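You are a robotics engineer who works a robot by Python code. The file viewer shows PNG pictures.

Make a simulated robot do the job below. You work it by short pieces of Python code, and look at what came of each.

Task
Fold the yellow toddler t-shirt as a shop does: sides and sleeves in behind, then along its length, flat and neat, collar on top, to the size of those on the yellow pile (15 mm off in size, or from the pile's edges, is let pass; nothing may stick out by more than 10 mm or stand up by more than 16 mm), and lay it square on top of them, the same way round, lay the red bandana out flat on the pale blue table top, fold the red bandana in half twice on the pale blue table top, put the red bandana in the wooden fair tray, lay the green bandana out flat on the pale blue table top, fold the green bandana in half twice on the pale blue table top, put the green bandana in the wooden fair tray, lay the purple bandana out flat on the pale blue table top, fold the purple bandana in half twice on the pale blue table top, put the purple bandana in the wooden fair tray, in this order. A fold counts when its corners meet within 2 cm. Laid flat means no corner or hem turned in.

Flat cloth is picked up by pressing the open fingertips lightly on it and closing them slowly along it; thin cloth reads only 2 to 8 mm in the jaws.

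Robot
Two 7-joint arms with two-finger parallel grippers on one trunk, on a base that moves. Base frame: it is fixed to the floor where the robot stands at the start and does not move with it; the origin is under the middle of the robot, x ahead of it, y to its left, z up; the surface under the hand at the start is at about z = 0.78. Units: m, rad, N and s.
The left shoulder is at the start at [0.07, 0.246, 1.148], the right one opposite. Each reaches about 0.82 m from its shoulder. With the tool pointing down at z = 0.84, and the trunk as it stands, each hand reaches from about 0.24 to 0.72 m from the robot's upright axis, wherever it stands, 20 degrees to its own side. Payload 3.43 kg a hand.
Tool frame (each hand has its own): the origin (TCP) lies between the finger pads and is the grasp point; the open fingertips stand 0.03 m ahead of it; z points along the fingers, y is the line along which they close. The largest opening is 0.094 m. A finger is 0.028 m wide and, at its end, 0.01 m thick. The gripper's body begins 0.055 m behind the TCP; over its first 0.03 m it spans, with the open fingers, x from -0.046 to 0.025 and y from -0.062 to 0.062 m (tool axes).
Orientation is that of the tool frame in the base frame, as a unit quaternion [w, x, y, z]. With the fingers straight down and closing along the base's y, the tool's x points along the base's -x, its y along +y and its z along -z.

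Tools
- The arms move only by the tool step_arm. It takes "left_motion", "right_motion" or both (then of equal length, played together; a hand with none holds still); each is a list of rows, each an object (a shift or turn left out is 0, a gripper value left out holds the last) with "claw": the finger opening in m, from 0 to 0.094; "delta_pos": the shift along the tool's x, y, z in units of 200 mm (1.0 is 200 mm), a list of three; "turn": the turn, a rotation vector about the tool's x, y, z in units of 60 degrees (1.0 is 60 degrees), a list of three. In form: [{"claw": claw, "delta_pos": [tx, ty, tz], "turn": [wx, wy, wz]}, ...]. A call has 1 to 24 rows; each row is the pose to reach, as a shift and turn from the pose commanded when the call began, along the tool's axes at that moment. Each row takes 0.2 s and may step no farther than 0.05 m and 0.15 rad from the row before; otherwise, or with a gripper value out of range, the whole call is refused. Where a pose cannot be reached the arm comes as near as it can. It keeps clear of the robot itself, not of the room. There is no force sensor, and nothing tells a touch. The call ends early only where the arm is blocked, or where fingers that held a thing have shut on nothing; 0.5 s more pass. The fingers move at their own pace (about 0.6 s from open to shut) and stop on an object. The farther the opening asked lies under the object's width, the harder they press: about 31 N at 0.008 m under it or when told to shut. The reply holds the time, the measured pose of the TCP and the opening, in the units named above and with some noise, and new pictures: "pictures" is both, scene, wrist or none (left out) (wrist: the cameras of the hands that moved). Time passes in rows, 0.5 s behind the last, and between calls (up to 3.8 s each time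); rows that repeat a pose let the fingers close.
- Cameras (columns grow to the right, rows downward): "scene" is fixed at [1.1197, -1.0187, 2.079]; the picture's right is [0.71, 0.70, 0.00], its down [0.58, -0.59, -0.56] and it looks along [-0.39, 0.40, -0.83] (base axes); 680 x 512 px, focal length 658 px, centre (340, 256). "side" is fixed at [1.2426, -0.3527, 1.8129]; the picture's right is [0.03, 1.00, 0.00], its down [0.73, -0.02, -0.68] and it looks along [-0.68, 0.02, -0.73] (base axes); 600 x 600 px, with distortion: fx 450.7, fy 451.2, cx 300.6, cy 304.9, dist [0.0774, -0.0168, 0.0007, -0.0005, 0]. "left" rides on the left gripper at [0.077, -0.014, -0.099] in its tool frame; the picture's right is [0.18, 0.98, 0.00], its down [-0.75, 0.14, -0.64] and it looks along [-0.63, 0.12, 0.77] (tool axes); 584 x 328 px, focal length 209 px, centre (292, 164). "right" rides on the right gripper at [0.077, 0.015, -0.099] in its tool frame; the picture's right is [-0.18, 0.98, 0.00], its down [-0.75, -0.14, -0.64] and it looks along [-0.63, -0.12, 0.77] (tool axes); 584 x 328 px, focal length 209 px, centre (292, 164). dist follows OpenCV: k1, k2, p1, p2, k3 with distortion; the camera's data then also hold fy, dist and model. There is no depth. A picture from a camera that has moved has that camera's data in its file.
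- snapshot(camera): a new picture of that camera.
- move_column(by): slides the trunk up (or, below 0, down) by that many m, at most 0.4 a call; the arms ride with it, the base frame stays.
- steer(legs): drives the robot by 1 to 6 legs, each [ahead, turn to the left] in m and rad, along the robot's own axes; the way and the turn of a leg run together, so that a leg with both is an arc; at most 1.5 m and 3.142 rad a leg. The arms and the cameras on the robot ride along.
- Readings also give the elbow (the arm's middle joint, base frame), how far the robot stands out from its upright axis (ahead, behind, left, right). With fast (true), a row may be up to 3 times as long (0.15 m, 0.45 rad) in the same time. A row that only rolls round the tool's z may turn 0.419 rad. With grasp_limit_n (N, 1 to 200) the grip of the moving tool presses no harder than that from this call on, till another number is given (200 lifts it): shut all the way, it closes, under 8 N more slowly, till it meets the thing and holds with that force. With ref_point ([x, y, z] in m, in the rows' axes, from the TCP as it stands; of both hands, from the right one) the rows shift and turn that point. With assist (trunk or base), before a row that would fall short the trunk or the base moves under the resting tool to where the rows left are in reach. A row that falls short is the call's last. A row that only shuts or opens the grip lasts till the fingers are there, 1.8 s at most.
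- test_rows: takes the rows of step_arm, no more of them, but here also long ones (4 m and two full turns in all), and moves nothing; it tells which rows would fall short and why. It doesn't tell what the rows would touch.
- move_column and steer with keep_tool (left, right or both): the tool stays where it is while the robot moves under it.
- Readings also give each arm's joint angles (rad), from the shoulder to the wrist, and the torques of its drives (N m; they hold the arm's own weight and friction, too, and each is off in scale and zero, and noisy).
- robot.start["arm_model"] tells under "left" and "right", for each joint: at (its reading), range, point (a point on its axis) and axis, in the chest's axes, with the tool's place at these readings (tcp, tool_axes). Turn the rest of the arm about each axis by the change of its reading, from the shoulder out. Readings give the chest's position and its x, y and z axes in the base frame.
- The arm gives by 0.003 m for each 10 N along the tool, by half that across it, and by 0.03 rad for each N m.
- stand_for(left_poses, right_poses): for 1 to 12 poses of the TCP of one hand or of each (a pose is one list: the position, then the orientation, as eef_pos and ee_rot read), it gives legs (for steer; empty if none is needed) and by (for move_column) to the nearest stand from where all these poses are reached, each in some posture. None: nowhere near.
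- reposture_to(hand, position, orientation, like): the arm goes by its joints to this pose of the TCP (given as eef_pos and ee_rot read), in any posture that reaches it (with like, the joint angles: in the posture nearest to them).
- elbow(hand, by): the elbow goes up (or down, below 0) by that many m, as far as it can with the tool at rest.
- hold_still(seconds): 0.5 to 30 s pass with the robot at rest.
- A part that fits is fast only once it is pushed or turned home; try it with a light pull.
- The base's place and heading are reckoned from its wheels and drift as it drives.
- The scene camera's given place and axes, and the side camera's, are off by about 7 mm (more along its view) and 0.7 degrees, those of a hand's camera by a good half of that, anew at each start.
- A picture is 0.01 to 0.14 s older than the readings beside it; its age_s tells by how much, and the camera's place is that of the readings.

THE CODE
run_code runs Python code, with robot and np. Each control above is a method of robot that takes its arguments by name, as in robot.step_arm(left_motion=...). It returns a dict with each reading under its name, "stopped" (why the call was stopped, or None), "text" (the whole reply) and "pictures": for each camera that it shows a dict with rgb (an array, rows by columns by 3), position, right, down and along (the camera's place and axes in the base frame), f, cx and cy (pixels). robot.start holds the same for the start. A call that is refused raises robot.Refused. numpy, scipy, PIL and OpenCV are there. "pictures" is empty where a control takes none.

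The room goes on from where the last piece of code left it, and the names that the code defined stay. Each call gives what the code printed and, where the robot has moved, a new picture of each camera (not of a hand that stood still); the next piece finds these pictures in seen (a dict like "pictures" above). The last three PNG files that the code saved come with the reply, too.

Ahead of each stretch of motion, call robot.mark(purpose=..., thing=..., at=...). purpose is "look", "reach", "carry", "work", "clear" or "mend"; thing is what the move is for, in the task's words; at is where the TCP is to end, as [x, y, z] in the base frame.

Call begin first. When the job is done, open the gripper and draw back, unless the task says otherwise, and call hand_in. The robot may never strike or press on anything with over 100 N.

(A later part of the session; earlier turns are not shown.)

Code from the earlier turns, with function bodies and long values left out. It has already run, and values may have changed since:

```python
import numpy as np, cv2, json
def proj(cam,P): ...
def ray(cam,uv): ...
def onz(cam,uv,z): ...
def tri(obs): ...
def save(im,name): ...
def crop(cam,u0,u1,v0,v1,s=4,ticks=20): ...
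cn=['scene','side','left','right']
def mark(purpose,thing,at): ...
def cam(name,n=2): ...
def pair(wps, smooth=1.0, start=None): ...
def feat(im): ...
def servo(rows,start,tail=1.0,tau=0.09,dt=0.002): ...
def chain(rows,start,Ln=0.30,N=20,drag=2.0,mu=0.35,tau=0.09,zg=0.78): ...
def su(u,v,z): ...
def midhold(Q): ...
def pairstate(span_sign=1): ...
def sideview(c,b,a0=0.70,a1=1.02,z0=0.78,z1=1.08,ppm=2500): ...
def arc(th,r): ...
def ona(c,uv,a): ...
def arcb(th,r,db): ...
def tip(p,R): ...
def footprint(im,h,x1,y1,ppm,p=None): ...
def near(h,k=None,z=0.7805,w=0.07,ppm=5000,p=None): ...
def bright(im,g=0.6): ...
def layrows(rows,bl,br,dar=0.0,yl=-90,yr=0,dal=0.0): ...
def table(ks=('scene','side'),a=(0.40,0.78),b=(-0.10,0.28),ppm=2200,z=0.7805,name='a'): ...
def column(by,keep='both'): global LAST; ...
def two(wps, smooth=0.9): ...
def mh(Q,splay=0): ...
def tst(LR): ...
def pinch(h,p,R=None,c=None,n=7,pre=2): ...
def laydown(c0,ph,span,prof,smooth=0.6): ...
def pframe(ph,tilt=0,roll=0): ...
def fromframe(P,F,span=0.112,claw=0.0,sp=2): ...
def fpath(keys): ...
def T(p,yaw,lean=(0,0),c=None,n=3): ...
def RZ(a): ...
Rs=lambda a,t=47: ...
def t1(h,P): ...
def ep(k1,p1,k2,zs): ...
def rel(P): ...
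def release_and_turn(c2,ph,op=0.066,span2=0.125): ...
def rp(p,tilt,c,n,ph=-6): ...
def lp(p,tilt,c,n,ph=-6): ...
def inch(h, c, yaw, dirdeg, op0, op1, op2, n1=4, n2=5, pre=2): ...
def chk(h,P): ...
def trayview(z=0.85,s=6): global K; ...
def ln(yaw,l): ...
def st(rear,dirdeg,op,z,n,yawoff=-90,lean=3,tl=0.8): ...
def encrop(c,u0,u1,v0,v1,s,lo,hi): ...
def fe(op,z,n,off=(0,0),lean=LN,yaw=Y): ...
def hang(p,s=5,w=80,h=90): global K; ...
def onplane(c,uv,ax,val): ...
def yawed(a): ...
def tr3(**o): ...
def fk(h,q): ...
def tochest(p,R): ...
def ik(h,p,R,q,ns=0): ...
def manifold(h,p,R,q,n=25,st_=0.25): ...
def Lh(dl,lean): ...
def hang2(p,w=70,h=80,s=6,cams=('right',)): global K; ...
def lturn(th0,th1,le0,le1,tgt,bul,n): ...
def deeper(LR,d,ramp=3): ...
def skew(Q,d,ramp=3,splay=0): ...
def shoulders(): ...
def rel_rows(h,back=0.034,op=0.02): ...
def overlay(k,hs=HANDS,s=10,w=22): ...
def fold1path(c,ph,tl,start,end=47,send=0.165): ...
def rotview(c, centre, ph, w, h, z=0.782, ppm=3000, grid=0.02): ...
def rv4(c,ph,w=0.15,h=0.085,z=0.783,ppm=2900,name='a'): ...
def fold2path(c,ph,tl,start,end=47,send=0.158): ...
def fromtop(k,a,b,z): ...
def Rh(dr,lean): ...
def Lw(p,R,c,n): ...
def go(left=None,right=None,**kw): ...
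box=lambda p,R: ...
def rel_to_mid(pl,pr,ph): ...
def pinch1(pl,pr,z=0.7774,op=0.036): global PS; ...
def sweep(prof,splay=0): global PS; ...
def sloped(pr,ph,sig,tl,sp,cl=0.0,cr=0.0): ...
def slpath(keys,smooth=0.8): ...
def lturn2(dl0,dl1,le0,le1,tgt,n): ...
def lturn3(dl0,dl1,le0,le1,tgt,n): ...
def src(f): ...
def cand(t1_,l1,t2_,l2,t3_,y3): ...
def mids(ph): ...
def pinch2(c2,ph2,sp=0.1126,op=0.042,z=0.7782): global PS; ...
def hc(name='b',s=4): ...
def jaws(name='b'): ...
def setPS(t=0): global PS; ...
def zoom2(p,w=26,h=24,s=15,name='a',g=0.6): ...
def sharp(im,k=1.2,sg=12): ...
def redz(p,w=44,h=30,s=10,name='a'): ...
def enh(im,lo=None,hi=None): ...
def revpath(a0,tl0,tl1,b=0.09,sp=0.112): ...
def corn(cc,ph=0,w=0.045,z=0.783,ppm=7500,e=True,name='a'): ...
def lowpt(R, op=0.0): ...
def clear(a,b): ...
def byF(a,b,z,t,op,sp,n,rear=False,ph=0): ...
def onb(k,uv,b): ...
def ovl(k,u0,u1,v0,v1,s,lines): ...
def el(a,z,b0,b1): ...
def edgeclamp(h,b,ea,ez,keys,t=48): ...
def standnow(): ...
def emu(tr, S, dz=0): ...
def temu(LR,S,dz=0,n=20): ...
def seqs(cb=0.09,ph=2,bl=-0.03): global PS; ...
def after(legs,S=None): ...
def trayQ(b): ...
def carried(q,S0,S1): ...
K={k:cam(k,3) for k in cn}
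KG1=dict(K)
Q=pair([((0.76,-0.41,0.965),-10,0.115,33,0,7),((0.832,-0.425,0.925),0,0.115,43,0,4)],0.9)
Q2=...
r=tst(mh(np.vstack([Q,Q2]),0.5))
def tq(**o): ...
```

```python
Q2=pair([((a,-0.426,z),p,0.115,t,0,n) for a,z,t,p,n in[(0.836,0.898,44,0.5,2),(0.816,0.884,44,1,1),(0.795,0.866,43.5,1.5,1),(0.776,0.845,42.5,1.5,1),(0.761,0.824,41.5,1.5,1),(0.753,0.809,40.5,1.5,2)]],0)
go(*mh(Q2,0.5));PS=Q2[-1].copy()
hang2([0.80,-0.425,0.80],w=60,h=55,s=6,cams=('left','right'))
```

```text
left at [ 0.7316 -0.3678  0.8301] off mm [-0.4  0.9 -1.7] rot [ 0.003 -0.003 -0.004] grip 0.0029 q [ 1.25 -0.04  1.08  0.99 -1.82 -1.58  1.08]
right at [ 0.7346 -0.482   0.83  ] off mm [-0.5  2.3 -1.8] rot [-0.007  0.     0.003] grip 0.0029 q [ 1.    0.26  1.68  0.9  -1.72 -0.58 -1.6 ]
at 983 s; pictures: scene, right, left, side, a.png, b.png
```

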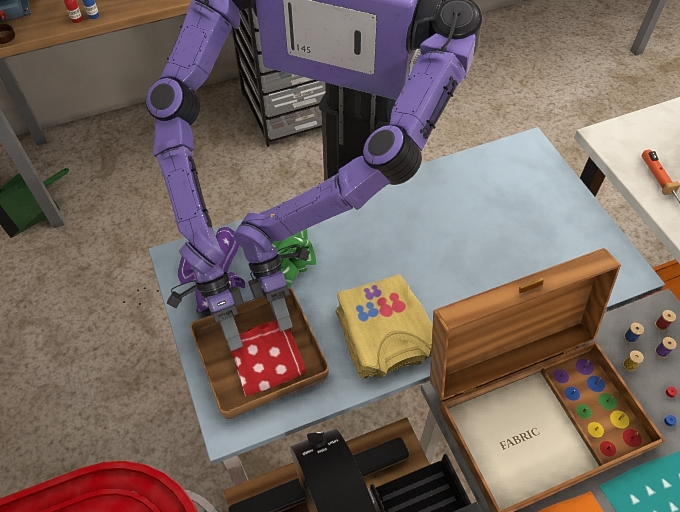

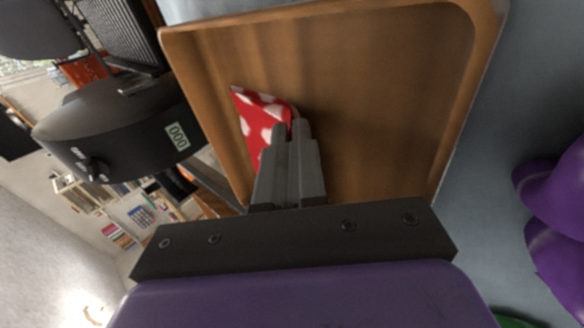

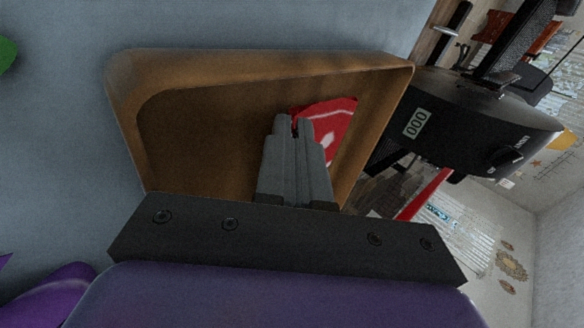

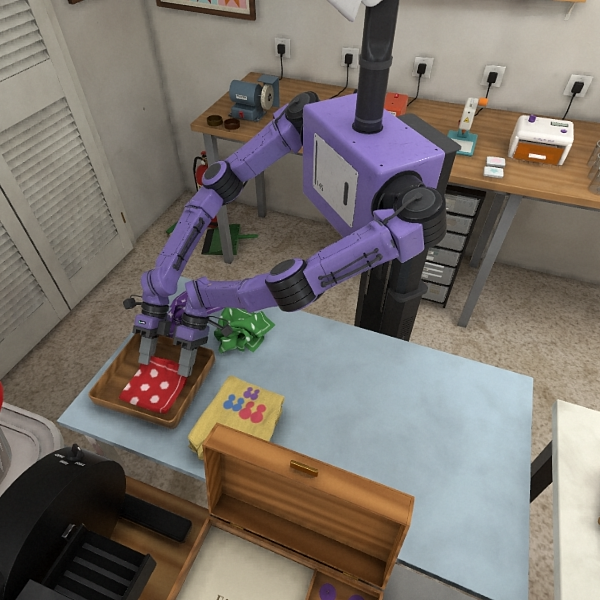

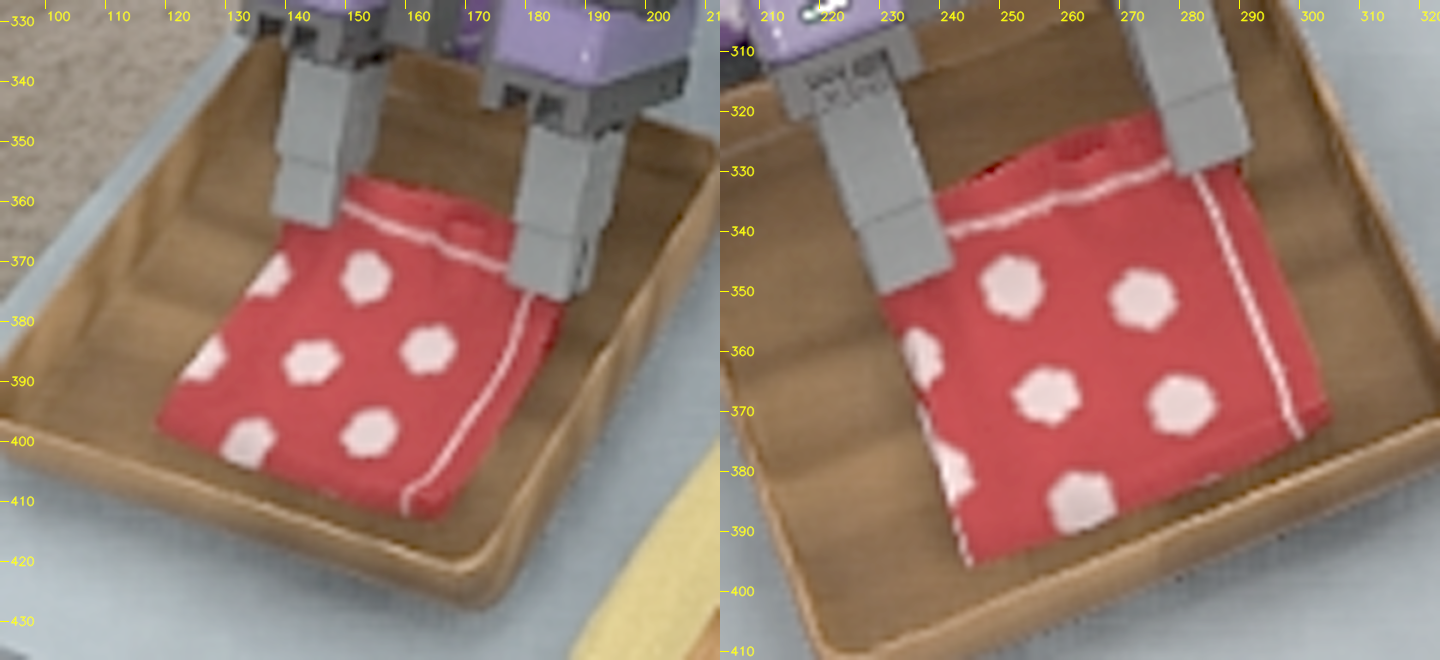

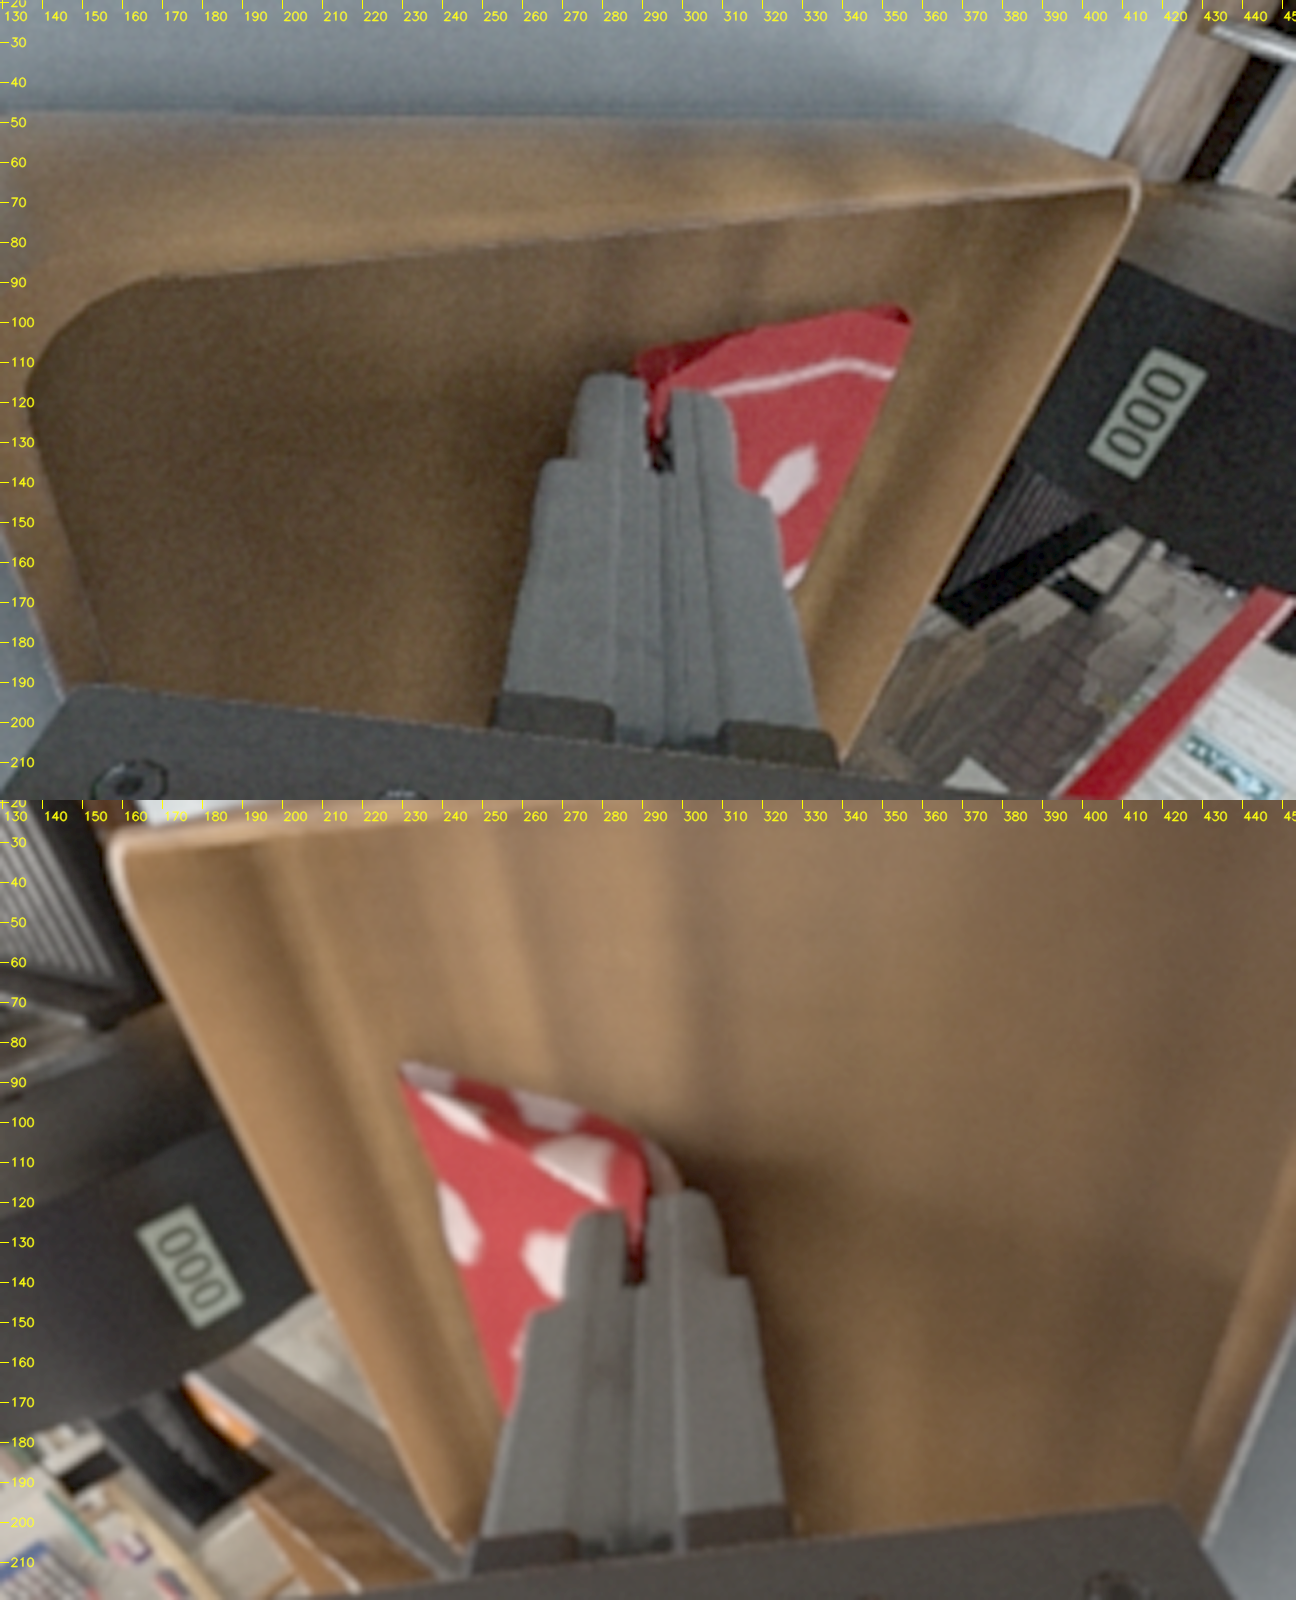

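```python
mark('clear','red bandana',(0.71,-0.426,0.85))
Q3=pair([((0.753,-0.426,0.809),1.5,0.115,40.5,0.026,4),((0.731,-0.426,0.812),1.5,0.115,39,0.026,3),((0.718,-0.426,0.832),1.5,0.115,36,0.026,3)],0)
go(*mh(Q3,0.5));PS=Q3[-1].copy()
hang2([0.79,-0.425,0.80],w=60,h=55,s=6,cams=('left','right'))
```

```text
left at [ 0.699  -0.3671  0.8551] off mm [ 0.1  1.6 -1.2] rot [ 0.005  0.002 -0.008] grip 0.0258 q [ 1.3   0.    1.14  1.15 -1.73 -1.67  1.13]
right at [ 0.7016 -0.482   0.8547] off mm [-0.3  2.3 -1.6] rot [-0.004  0.     0.001] grip 0.0264 q [ 1.04  0.41  1.66  1.16 -1.78 -0.74 -1.37]
at 987 s; pictures: scene, right, left, side, a.png, b.png
```

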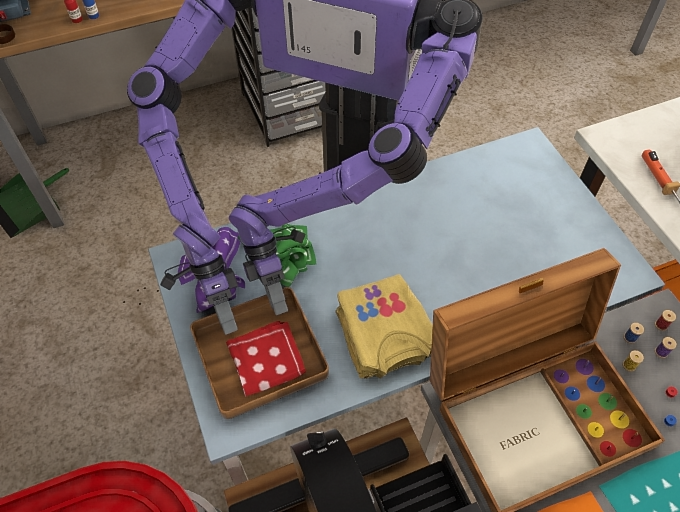

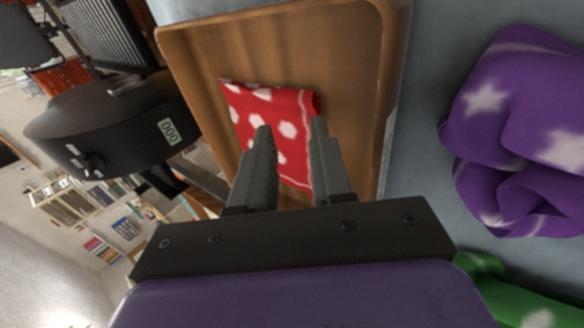

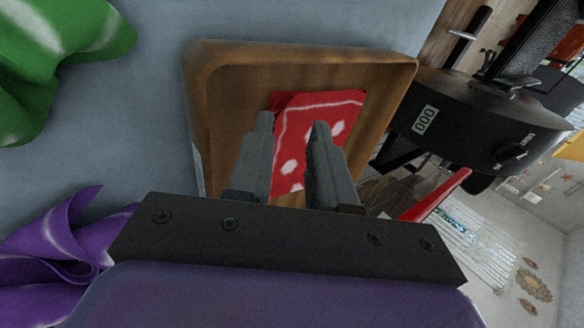

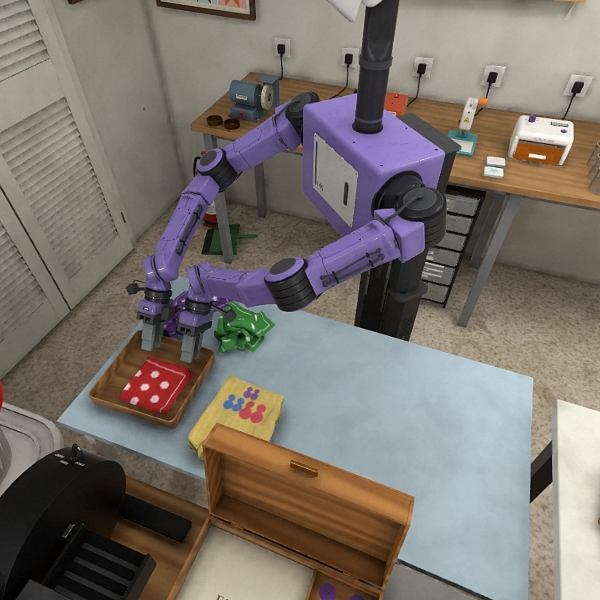

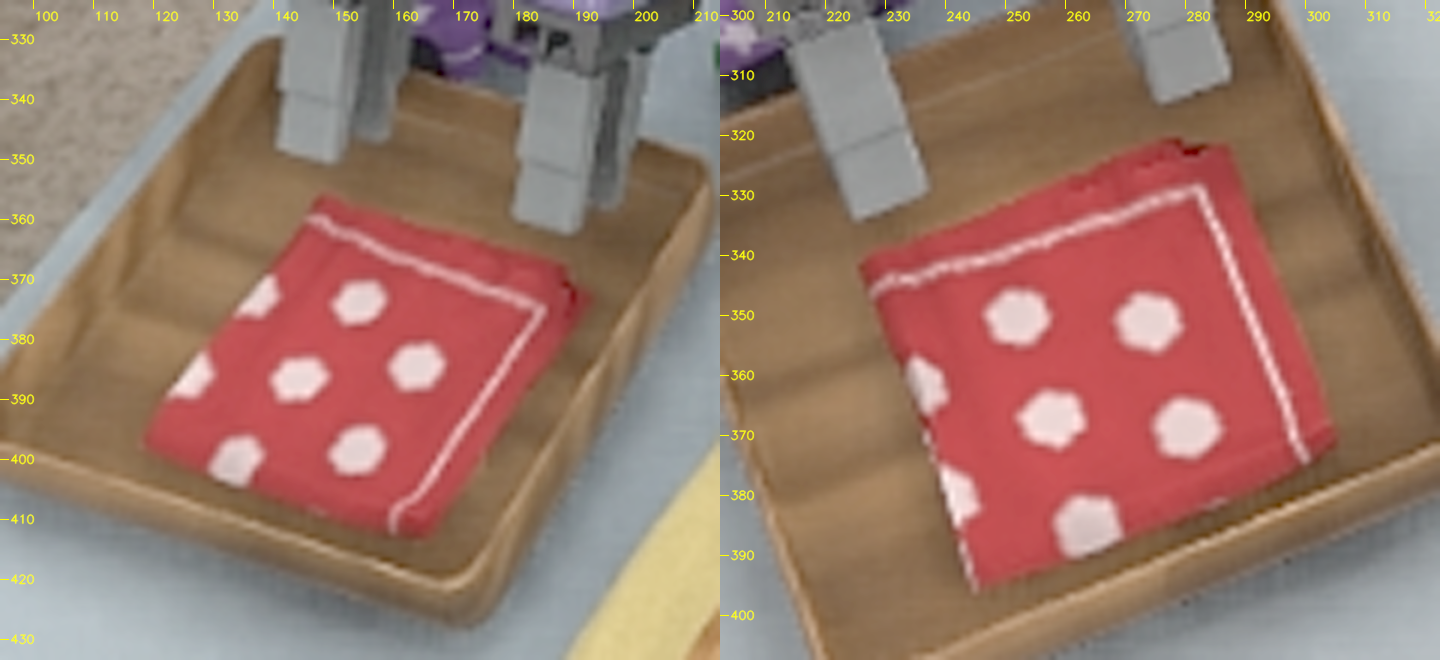

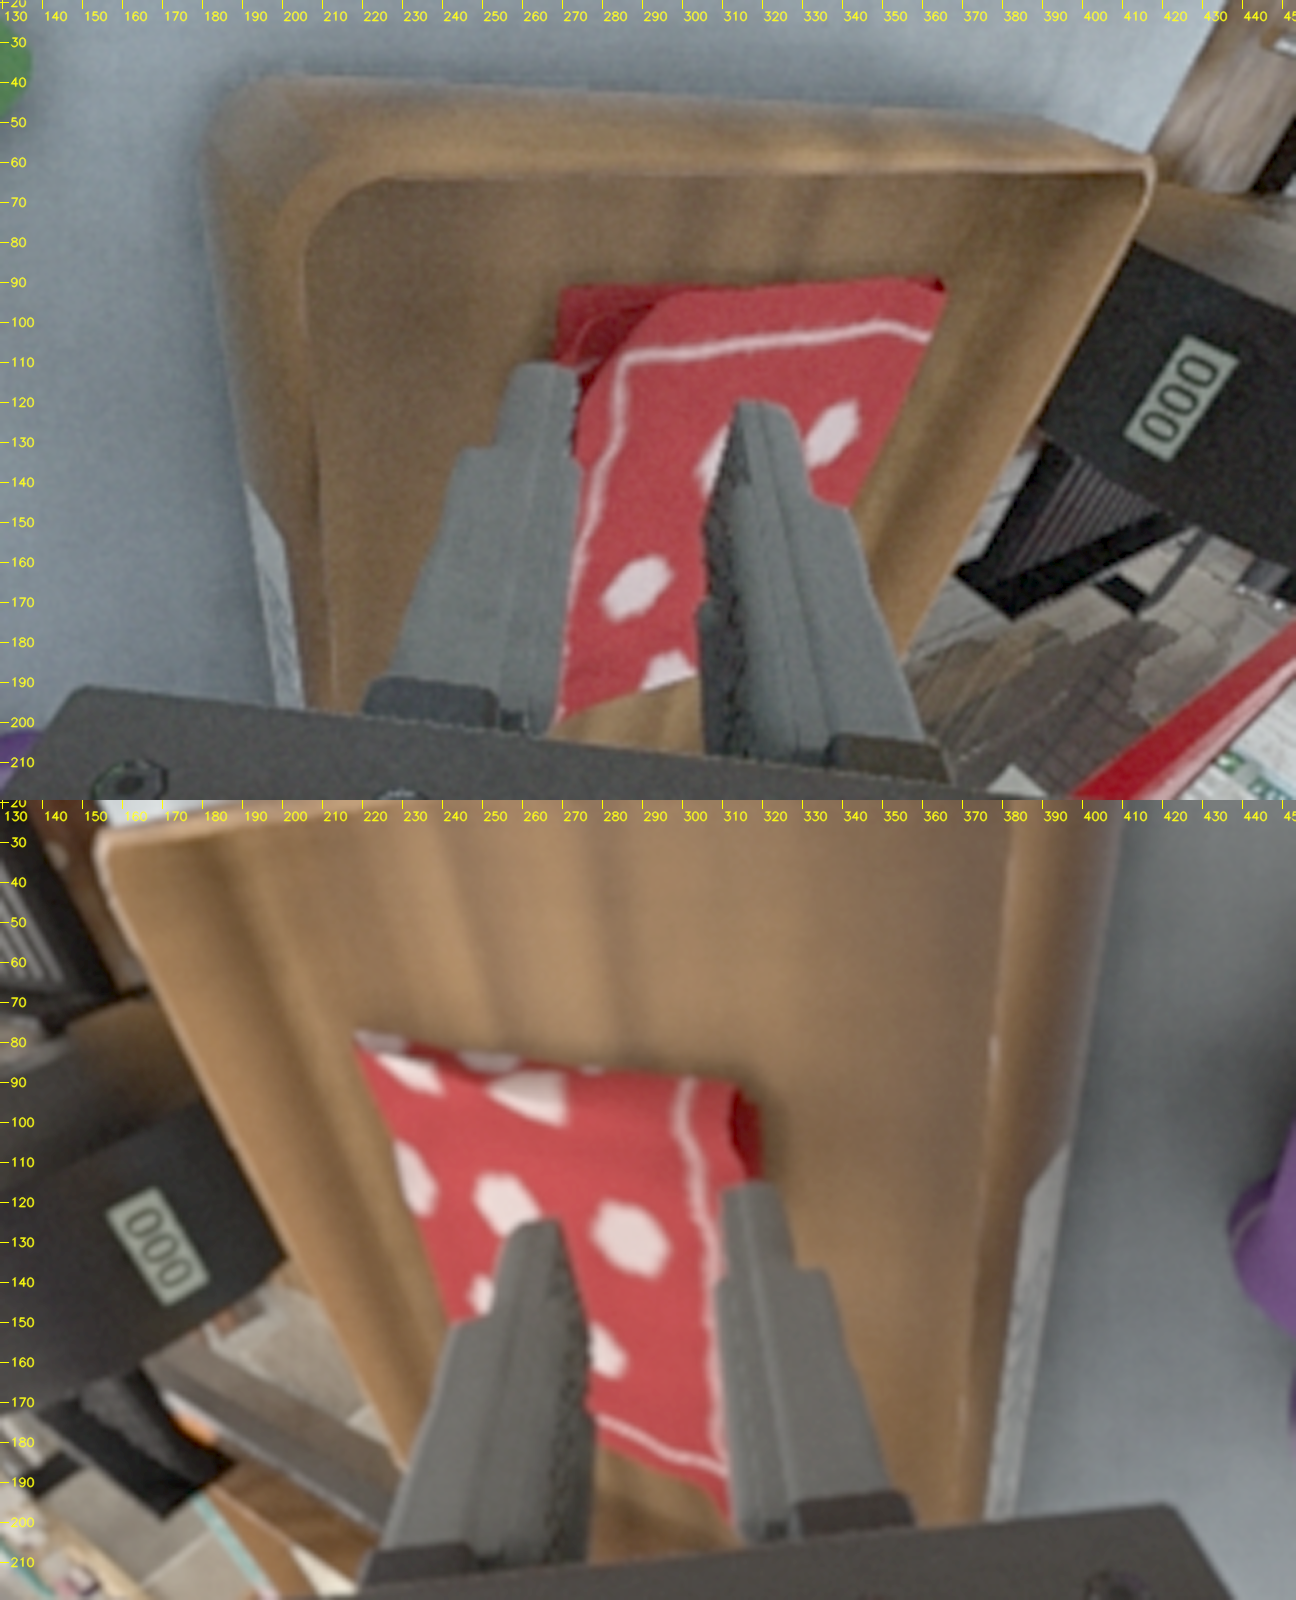

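```python
K={k:cam(k,6) for k in cn}
print(src(enh))
def zz(k,p,w,s,f=None):
    u,v=proj(K[k],p).astype(int);im=crop(K[k],u-w,u+w,v-w,v+w,s);return im
p=[0.735,-0.368,0.792]
def ench(k,p,w,s,ch=0,lo=None):
    c=dict(K[k]);u,v=proj(c,p).astype(int);r=c['rgb'].astype(float);g=r[...,ch];sub=g[max(v-w,0):v+w,max(u-w,0):u+w]
    l,h=np.percentile(sub,[1,97]);c['rgb']=np.clip(np.repeat(((g-l)/(h-l))[...,None],3,2)*200+0.3*(r-r.mean(2,keepdims=True))+25,0,255).astype(np.uint8)
    return crop(c,u-w,u+w,v-w,v+w,s)
save(np.hstack([ench('left',p,30,14),bright(zz('left',p,30,14))]),'a')
save(np.hstack([ench('side',p,15,24),ench('scene',p,15,24)]),'b')
```

```text
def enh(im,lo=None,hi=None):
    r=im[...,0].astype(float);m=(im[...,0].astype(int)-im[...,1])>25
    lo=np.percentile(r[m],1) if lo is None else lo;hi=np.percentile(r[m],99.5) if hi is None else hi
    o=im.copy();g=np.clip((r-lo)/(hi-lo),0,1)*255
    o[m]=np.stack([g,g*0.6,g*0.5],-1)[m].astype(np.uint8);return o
at 987 s; pictures: a.png, b.png
```

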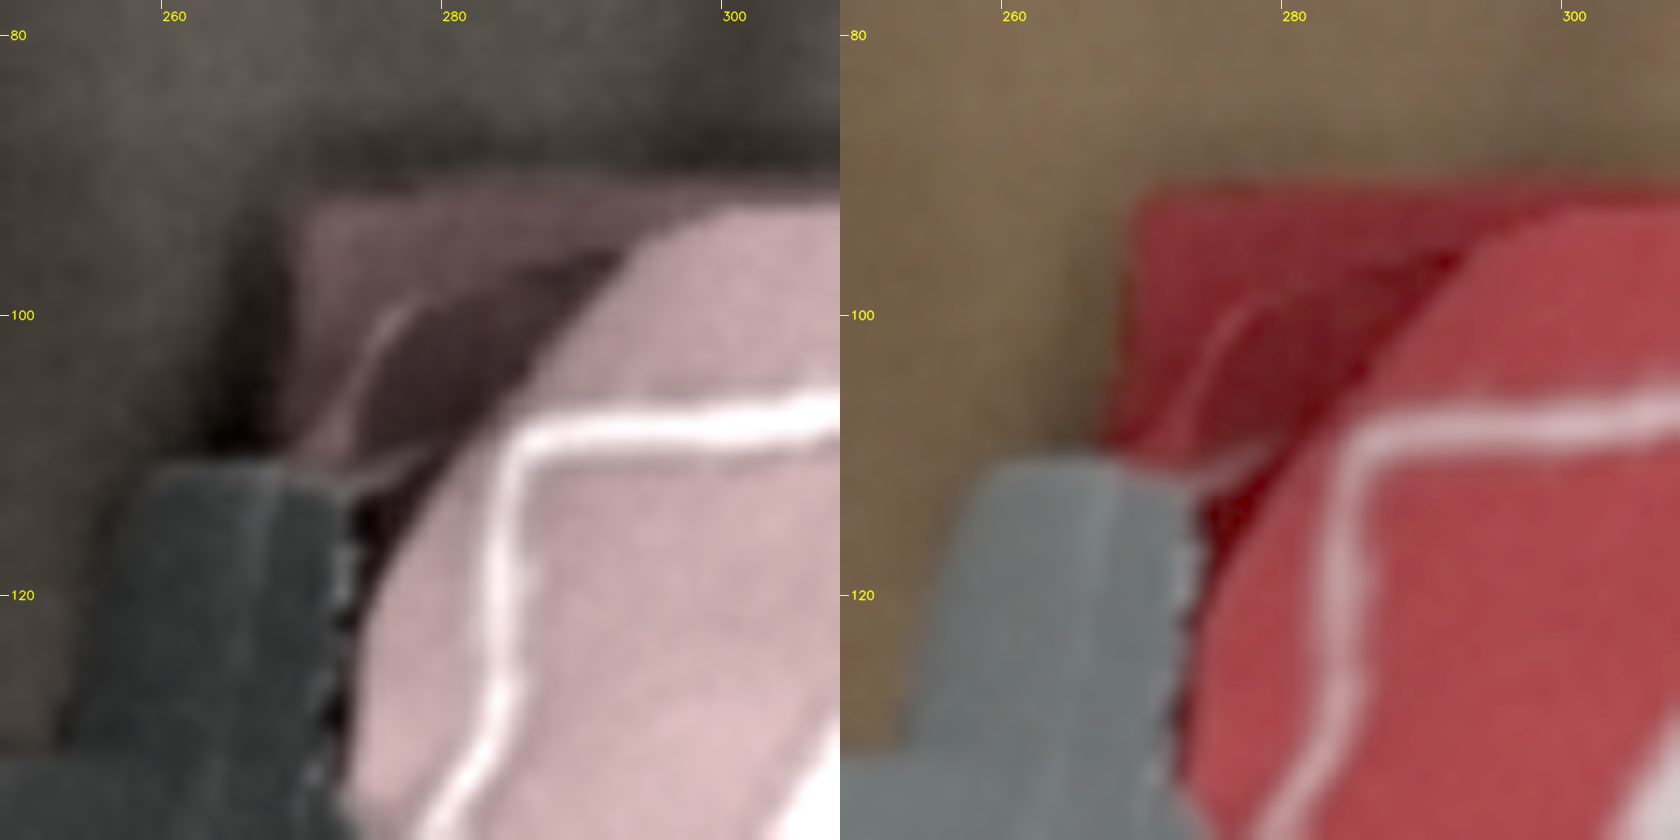

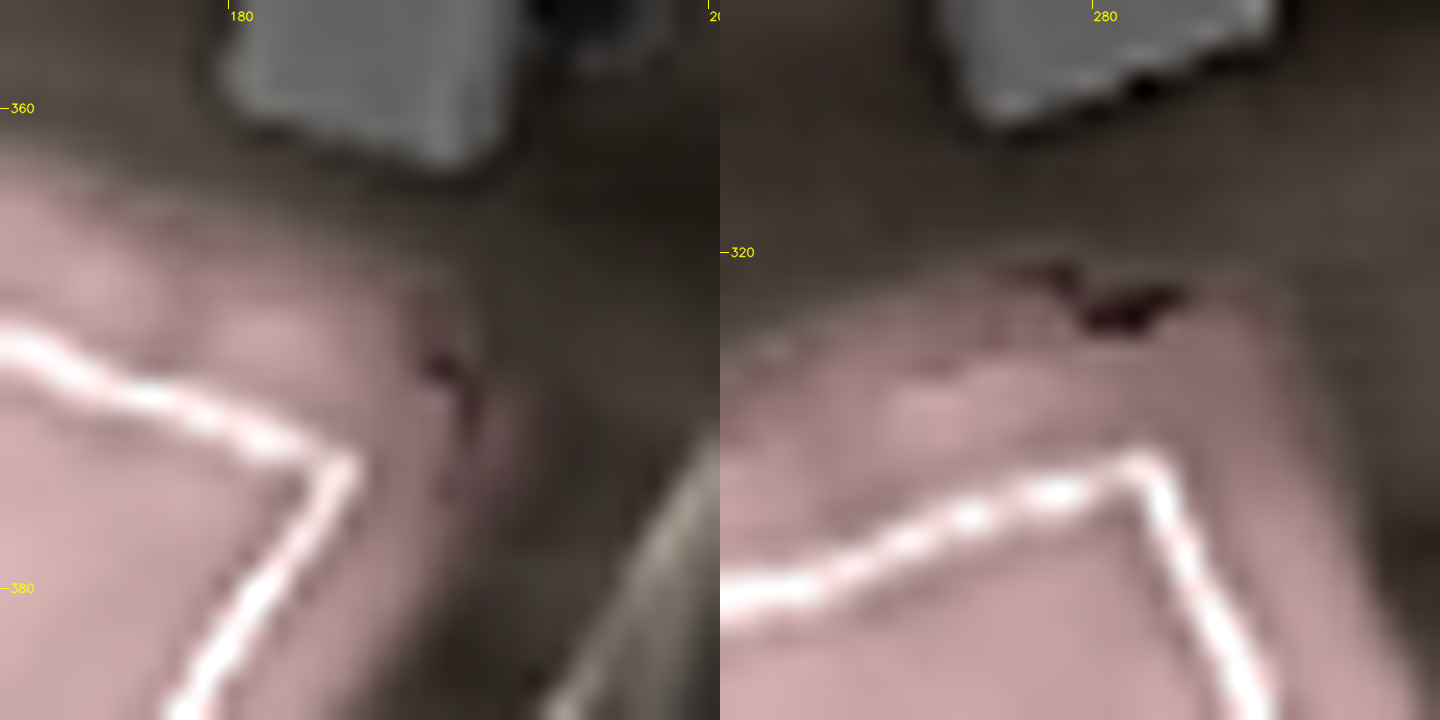

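```python
print('L1',tq(left=(269.5,91.5),side=(192.7,373),scene=(287.3,322)))
print('L4 tip',tq(left=(284,107),side=(188,371),scene=(281,323.5)))
print('stripe corner',tq(left=(285,109),side=(185,375),scene=(282.3,328.7)))
for n,uv,z in[('L1',(269.5,91.5),0.786),('L2',(276,100),0.792),('L3',(268,110),0.795),('L3b',(268,110),0.80)]:
    print(n,np.round(onz(K['left'],np.array(uv,float),z),4))
print(K['left']['position'])
```

```text
L1 (array([ 0.7281, -0.353 ,  0.7849]), [2.8, 1.0, 3.0])
L4 tip (array([ 0.7341, -0.3642,  0.7968]), [0.9, 1.7, 1.7])
stripe corner (array([ 0.743 , -0.368 ,  0.7894]), [2.5, 1.4, 1.5])
L1 [ 0.726 -0.355  0.786]
L2 [ 0.7294 -0.3599  0.792 ]
L3 [ 0.7209 -0.3664  0.795 ]
L3b [ 0.7174 -0.3636  0.8   ]
[ 0.63021534 -0.29096519  0.92674344]
at 987 s; pictures: none, as the robot has not moved
```

```python
import linecache,re
ks=sorted([int(k[4:]) for k in linecache.cache if re.fullmatch(r'code\d+',k)])
print(ks[0],ks[-1])
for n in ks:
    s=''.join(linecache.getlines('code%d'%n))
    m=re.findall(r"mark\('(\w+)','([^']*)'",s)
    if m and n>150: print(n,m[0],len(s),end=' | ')
```

```text
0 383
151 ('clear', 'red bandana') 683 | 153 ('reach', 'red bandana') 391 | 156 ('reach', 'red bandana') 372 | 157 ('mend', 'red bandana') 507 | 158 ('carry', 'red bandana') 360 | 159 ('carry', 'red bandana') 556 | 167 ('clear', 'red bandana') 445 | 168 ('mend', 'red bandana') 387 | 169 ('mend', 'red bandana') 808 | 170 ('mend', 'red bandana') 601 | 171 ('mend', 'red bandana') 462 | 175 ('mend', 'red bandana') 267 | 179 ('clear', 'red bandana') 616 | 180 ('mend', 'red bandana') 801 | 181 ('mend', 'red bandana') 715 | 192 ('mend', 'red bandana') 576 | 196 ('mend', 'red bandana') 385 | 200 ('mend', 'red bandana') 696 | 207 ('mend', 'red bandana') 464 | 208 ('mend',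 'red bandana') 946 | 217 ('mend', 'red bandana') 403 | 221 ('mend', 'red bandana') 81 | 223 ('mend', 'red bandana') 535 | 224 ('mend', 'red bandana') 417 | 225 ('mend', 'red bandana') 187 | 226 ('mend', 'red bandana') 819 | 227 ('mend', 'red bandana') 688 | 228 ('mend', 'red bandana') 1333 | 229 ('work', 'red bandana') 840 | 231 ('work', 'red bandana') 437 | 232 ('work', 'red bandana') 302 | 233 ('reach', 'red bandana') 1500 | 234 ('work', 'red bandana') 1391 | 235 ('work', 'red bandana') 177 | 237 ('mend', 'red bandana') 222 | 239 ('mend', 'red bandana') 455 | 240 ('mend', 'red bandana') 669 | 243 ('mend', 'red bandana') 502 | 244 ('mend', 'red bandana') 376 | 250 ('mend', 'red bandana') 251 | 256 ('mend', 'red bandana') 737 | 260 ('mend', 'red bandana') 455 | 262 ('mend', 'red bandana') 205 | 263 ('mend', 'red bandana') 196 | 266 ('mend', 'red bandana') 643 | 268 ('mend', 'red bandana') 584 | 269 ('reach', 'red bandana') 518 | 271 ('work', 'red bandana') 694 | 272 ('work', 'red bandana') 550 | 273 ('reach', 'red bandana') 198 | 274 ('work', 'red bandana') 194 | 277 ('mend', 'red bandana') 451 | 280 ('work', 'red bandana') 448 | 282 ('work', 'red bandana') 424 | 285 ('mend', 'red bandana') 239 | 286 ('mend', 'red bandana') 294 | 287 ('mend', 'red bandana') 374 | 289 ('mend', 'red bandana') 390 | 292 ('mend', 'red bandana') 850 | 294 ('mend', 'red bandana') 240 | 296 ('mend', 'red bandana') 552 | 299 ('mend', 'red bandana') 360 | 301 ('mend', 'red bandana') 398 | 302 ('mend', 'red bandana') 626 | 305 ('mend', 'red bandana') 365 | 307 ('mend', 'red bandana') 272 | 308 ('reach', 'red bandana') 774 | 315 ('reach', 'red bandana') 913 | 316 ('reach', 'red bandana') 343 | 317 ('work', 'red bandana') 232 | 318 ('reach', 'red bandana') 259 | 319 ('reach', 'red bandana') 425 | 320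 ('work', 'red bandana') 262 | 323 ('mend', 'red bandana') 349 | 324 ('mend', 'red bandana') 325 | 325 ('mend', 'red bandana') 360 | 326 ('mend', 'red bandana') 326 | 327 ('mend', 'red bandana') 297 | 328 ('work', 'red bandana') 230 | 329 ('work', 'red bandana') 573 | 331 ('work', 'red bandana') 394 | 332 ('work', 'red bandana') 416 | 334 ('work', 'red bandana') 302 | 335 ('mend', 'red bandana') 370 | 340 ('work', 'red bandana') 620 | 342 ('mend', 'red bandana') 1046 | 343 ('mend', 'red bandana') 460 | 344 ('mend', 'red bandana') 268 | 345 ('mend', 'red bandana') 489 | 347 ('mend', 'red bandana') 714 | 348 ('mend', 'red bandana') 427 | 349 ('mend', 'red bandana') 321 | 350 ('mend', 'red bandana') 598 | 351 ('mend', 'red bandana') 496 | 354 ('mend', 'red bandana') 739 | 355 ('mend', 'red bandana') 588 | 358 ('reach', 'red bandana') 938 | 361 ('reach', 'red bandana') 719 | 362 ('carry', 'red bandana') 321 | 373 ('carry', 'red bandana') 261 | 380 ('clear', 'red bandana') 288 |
at 987 s; pictures: none, as the robot has not moved
```

```python
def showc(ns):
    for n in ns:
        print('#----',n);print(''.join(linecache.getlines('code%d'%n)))
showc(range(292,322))
```

```text
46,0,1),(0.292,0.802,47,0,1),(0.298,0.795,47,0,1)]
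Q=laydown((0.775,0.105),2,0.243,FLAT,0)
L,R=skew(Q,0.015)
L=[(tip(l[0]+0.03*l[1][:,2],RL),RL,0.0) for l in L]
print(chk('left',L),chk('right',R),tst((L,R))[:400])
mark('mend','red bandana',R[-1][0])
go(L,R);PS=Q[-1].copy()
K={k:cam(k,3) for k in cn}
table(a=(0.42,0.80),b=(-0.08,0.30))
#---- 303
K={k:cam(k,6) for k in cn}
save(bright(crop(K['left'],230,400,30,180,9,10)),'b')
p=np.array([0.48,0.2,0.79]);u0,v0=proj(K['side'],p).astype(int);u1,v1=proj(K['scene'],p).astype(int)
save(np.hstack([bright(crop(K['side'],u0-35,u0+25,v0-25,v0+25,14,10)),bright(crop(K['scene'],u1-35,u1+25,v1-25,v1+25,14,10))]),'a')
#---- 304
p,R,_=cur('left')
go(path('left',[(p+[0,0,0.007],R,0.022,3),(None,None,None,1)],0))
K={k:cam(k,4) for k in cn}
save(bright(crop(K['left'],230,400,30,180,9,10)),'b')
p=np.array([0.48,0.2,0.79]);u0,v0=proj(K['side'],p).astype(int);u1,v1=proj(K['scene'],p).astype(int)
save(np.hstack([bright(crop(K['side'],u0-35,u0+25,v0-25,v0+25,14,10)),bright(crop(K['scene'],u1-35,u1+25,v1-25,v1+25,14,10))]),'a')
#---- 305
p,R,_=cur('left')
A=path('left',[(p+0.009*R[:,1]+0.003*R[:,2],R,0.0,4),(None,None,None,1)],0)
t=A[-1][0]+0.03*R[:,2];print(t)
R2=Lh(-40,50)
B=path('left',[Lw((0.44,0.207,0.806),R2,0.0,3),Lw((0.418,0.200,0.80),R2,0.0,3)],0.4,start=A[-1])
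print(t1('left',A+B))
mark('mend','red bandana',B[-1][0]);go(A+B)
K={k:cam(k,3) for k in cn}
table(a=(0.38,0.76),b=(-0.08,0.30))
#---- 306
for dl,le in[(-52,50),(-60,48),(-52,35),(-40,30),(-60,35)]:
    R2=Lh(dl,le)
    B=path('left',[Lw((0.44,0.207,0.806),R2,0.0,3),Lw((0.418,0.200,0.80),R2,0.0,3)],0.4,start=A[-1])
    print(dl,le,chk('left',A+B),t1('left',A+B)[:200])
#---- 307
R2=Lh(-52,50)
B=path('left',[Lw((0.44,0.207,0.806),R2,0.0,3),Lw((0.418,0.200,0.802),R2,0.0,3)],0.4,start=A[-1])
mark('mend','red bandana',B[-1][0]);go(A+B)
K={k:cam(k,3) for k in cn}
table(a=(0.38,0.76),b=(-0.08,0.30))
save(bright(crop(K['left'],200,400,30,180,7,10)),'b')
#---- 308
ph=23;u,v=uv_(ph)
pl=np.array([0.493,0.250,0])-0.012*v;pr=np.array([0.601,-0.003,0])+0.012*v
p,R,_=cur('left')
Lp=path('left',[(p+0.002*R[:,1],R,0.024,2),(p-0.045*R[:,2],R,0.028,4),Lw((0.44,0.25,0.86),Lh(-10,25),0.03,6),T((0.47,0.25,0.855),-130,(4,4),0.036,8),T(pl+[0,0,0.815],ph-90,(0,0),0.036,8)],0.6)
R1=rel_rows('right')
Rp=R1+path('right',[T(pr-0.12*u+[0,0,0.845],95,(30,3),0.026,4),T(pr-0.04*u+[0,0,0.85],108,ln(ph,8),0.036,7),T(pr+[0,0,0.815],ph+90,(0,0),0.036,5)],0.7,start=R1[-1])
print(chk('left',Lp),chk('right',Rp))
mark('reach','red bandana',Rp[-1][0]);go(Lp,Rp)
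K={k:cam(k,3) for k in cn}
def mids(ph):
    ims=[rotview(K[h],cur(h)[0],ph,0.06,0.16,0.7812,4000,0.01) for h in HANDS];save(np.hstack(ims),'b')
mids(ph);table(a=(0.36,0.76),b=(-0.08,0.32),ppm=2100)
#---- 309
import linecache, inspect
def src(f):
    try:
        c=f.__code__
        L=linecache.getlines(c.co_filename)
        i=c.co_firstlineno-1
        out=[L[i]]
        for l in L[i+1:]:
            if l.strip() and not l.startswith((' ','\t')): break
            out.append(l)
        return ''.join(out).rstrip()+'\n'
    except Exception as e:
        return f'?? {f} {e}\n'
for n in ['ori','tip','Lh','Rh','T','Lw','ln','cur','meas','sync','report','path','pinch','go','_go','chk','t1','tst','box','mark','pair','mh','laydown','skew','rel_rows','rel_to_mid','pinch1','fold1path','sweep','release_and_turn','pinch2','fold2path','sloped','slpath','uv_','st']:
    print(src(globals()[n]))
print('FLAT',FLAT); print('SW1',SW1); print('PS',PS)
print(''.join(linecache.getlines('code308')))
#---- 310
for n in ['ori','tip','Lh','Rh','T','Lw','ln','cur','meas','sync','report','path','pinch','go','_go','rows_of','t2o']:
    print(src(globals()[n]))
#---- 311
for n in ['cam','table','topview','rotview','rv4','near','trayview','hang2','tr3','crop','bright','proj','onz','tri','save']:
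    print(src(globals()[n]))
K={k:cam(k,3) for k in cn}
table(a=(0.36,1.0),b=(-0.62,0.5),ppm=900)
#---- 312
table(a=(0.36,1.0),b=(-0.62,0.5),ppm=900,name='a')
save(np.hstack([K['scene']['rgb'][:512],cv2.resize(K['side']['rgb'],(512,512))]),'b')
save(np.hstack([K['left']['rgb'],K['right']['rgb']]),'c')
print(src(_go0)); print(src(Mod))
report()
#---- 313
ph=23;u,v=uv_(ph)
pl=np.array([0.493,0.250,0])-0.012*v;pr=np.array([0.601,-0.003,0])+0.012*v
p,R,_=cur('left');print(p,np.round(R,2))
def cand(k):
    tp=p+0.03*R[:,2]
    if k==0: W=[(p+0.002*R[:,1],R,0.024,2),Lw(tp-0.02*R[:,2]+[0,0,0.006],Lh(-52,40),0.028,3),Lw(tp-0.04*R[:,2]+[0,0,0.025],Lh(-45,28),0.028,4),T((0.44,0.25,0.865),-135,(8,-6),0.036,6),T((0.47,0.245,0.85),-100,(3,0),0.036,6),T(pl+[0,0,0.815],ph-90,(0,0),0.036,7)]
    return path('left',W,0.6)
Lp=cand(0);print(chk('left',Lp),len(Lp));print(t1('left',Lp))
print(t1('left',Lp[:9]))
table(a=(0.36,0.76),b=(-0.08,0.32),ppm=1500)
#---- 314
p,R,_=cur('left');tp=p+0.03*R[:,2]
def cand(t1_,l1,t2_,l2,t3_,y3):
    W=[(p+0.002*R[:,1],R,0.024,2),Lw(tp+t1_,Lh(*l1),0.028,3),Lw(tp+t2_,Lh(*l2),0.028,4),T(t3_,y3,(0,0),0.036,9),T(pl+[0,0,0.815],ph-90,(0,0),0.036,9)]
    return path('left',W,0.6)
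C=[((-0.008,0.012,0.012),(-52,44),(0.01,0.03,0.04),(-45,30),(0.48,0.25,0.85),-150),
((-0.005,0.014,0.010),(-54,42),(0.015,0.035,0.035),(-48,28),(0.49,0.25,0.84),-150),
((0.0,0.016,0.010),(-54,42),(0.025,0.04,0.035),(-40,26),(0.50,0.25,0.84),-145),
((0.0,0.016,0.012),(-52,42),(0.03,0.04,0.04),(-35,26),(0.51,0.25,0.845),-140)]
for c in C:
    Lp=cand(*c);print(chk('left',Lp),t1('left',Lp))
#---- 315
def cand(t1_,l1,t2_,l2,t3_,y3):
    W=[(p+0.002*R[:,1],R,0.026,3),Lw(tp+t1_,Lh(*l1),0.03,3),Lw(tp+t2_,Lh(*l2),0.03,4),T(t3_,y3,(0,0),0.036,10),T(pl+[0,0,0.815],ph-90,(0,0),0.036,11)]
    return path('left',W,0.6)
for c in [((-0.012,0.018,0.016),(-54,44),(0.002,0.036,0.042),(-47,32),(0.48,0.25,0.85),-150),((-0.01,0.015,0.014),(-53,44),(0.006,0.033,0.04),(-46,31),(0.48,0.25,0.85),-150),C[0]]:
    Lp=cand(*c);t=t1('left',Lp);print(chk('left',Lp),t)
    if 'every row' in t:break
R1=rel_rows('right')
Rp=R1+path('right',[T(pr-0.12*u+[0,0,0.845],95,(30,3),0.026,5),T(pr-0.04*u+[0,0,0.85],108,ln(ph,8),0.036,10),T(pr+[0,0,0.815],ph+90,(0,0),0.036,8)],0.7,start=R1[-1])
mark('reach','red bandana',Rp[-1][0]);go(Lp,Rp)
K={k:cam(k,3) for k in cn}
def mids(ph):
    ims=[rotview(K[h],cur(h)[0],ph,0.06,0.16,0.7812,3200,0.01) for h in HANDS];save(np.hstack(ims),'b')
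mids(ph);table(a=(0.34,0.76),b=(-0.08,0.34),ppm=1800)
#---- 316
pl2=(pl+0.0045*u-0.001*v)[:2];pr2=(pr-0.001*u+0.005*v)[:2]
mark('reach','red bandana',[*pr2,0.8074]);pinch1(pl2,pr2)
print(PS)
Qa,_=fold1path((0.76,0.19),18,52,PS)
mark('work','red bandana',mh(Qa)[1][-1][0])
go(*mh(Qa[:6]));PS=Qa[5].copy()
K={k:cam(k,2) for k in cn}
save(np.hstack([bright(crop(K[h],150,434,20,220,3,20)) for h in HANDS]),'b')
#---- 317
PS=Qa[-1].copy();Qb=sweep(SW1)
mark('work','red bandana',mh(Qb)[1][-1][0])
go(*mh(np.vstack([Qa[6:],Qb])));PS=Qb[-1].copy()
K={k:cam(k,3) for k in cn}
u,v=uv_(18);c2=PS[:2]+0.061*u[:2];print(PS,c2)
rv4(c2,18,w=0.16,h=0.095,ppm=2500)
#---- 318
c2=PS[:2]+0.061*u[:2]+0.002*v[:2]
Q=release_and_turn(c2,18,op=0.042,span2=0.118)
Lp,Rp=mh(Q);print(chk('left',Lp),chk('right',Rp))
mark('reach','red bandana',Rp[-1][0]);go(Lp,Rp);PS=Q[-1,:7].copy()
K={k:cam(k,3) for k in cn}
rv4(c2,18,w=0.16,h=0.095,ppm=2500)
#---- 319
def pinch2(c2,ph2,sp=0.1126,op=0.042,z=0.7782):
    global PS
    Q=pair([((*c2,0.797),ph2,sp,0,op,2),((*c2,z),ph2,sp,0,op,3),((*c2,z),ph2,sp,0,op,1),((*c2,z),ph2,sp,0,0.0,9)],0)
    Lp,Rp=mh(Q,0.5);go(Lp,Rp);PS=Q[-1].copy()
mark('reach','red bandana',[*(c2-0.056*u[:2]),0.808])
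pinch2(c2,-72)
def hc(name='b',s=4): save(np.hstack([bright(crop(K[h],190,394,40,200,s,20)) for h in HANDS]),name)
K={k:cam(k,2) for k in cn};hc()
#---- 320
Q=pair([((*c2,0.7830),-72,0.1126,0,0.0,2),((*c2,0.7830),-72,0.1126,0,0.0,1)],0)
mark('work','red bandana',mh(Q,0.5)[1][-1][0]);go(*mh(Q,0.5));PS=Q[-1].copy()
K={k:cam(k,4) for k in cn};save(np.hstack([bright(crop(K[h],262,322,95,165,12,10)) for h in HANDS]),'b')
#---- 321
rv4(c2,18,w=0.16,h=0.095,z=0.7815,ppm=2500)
at 987 s; pictures: none, as the robot has not moved
```

```python
Q=pair([((0.69,-0.40,0.875),-6,0.118,27,0.02,3),((0.60,-0.30,0.885),-50,0.12,8,0.01,7),((0.545,-0.243,0.86),-90,0.12,0,0.0,7)],0.9)
LR=mh(Q,0.5);print(chk('left',LR[0]),chk('right',LR[1]),tst(LR))
# stage 1 preview
Q1=pair([((0.545,-0.243,0.78),-90,0.12,0,0,2),((0.55,-0.14,0.78),-60,0.2,0,0,3),((0.55,-0.07,0.78),-35,0.22,0,0,3)],0,start=Q[-1])
print(tst(mh(np.vstack([Q[::2],Q1]),0.5)))
K={k:cam(k,4) for k in cn}
def gz(p,w=45,h=40,s=10,name='a'):
    o=[]
    for k in('side','scene'):
        u0,v0=proj(K[k],p).astype(int);o.append(sharp(bright(crop(K[k],u0-w,u0+w,v0-h,v0+h,s,10)),0.8,s))
    save(np.hstack(o),name)
gz([0.54,-0.29,0.79])
save(np.hstack([sharp(bright(crop(KG1['left'],65,255,15,180,5,10)),0.8,5),sharp(bright(crop(KG1['right'],330,520,0,165,5,10)),0.8,5)]),'b')
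```

```text
[0.019 0.119] [0.024 0.119] every row is in reach
every row is in reach
at 987 s; pictures: scene, side, a.png, b.png
```

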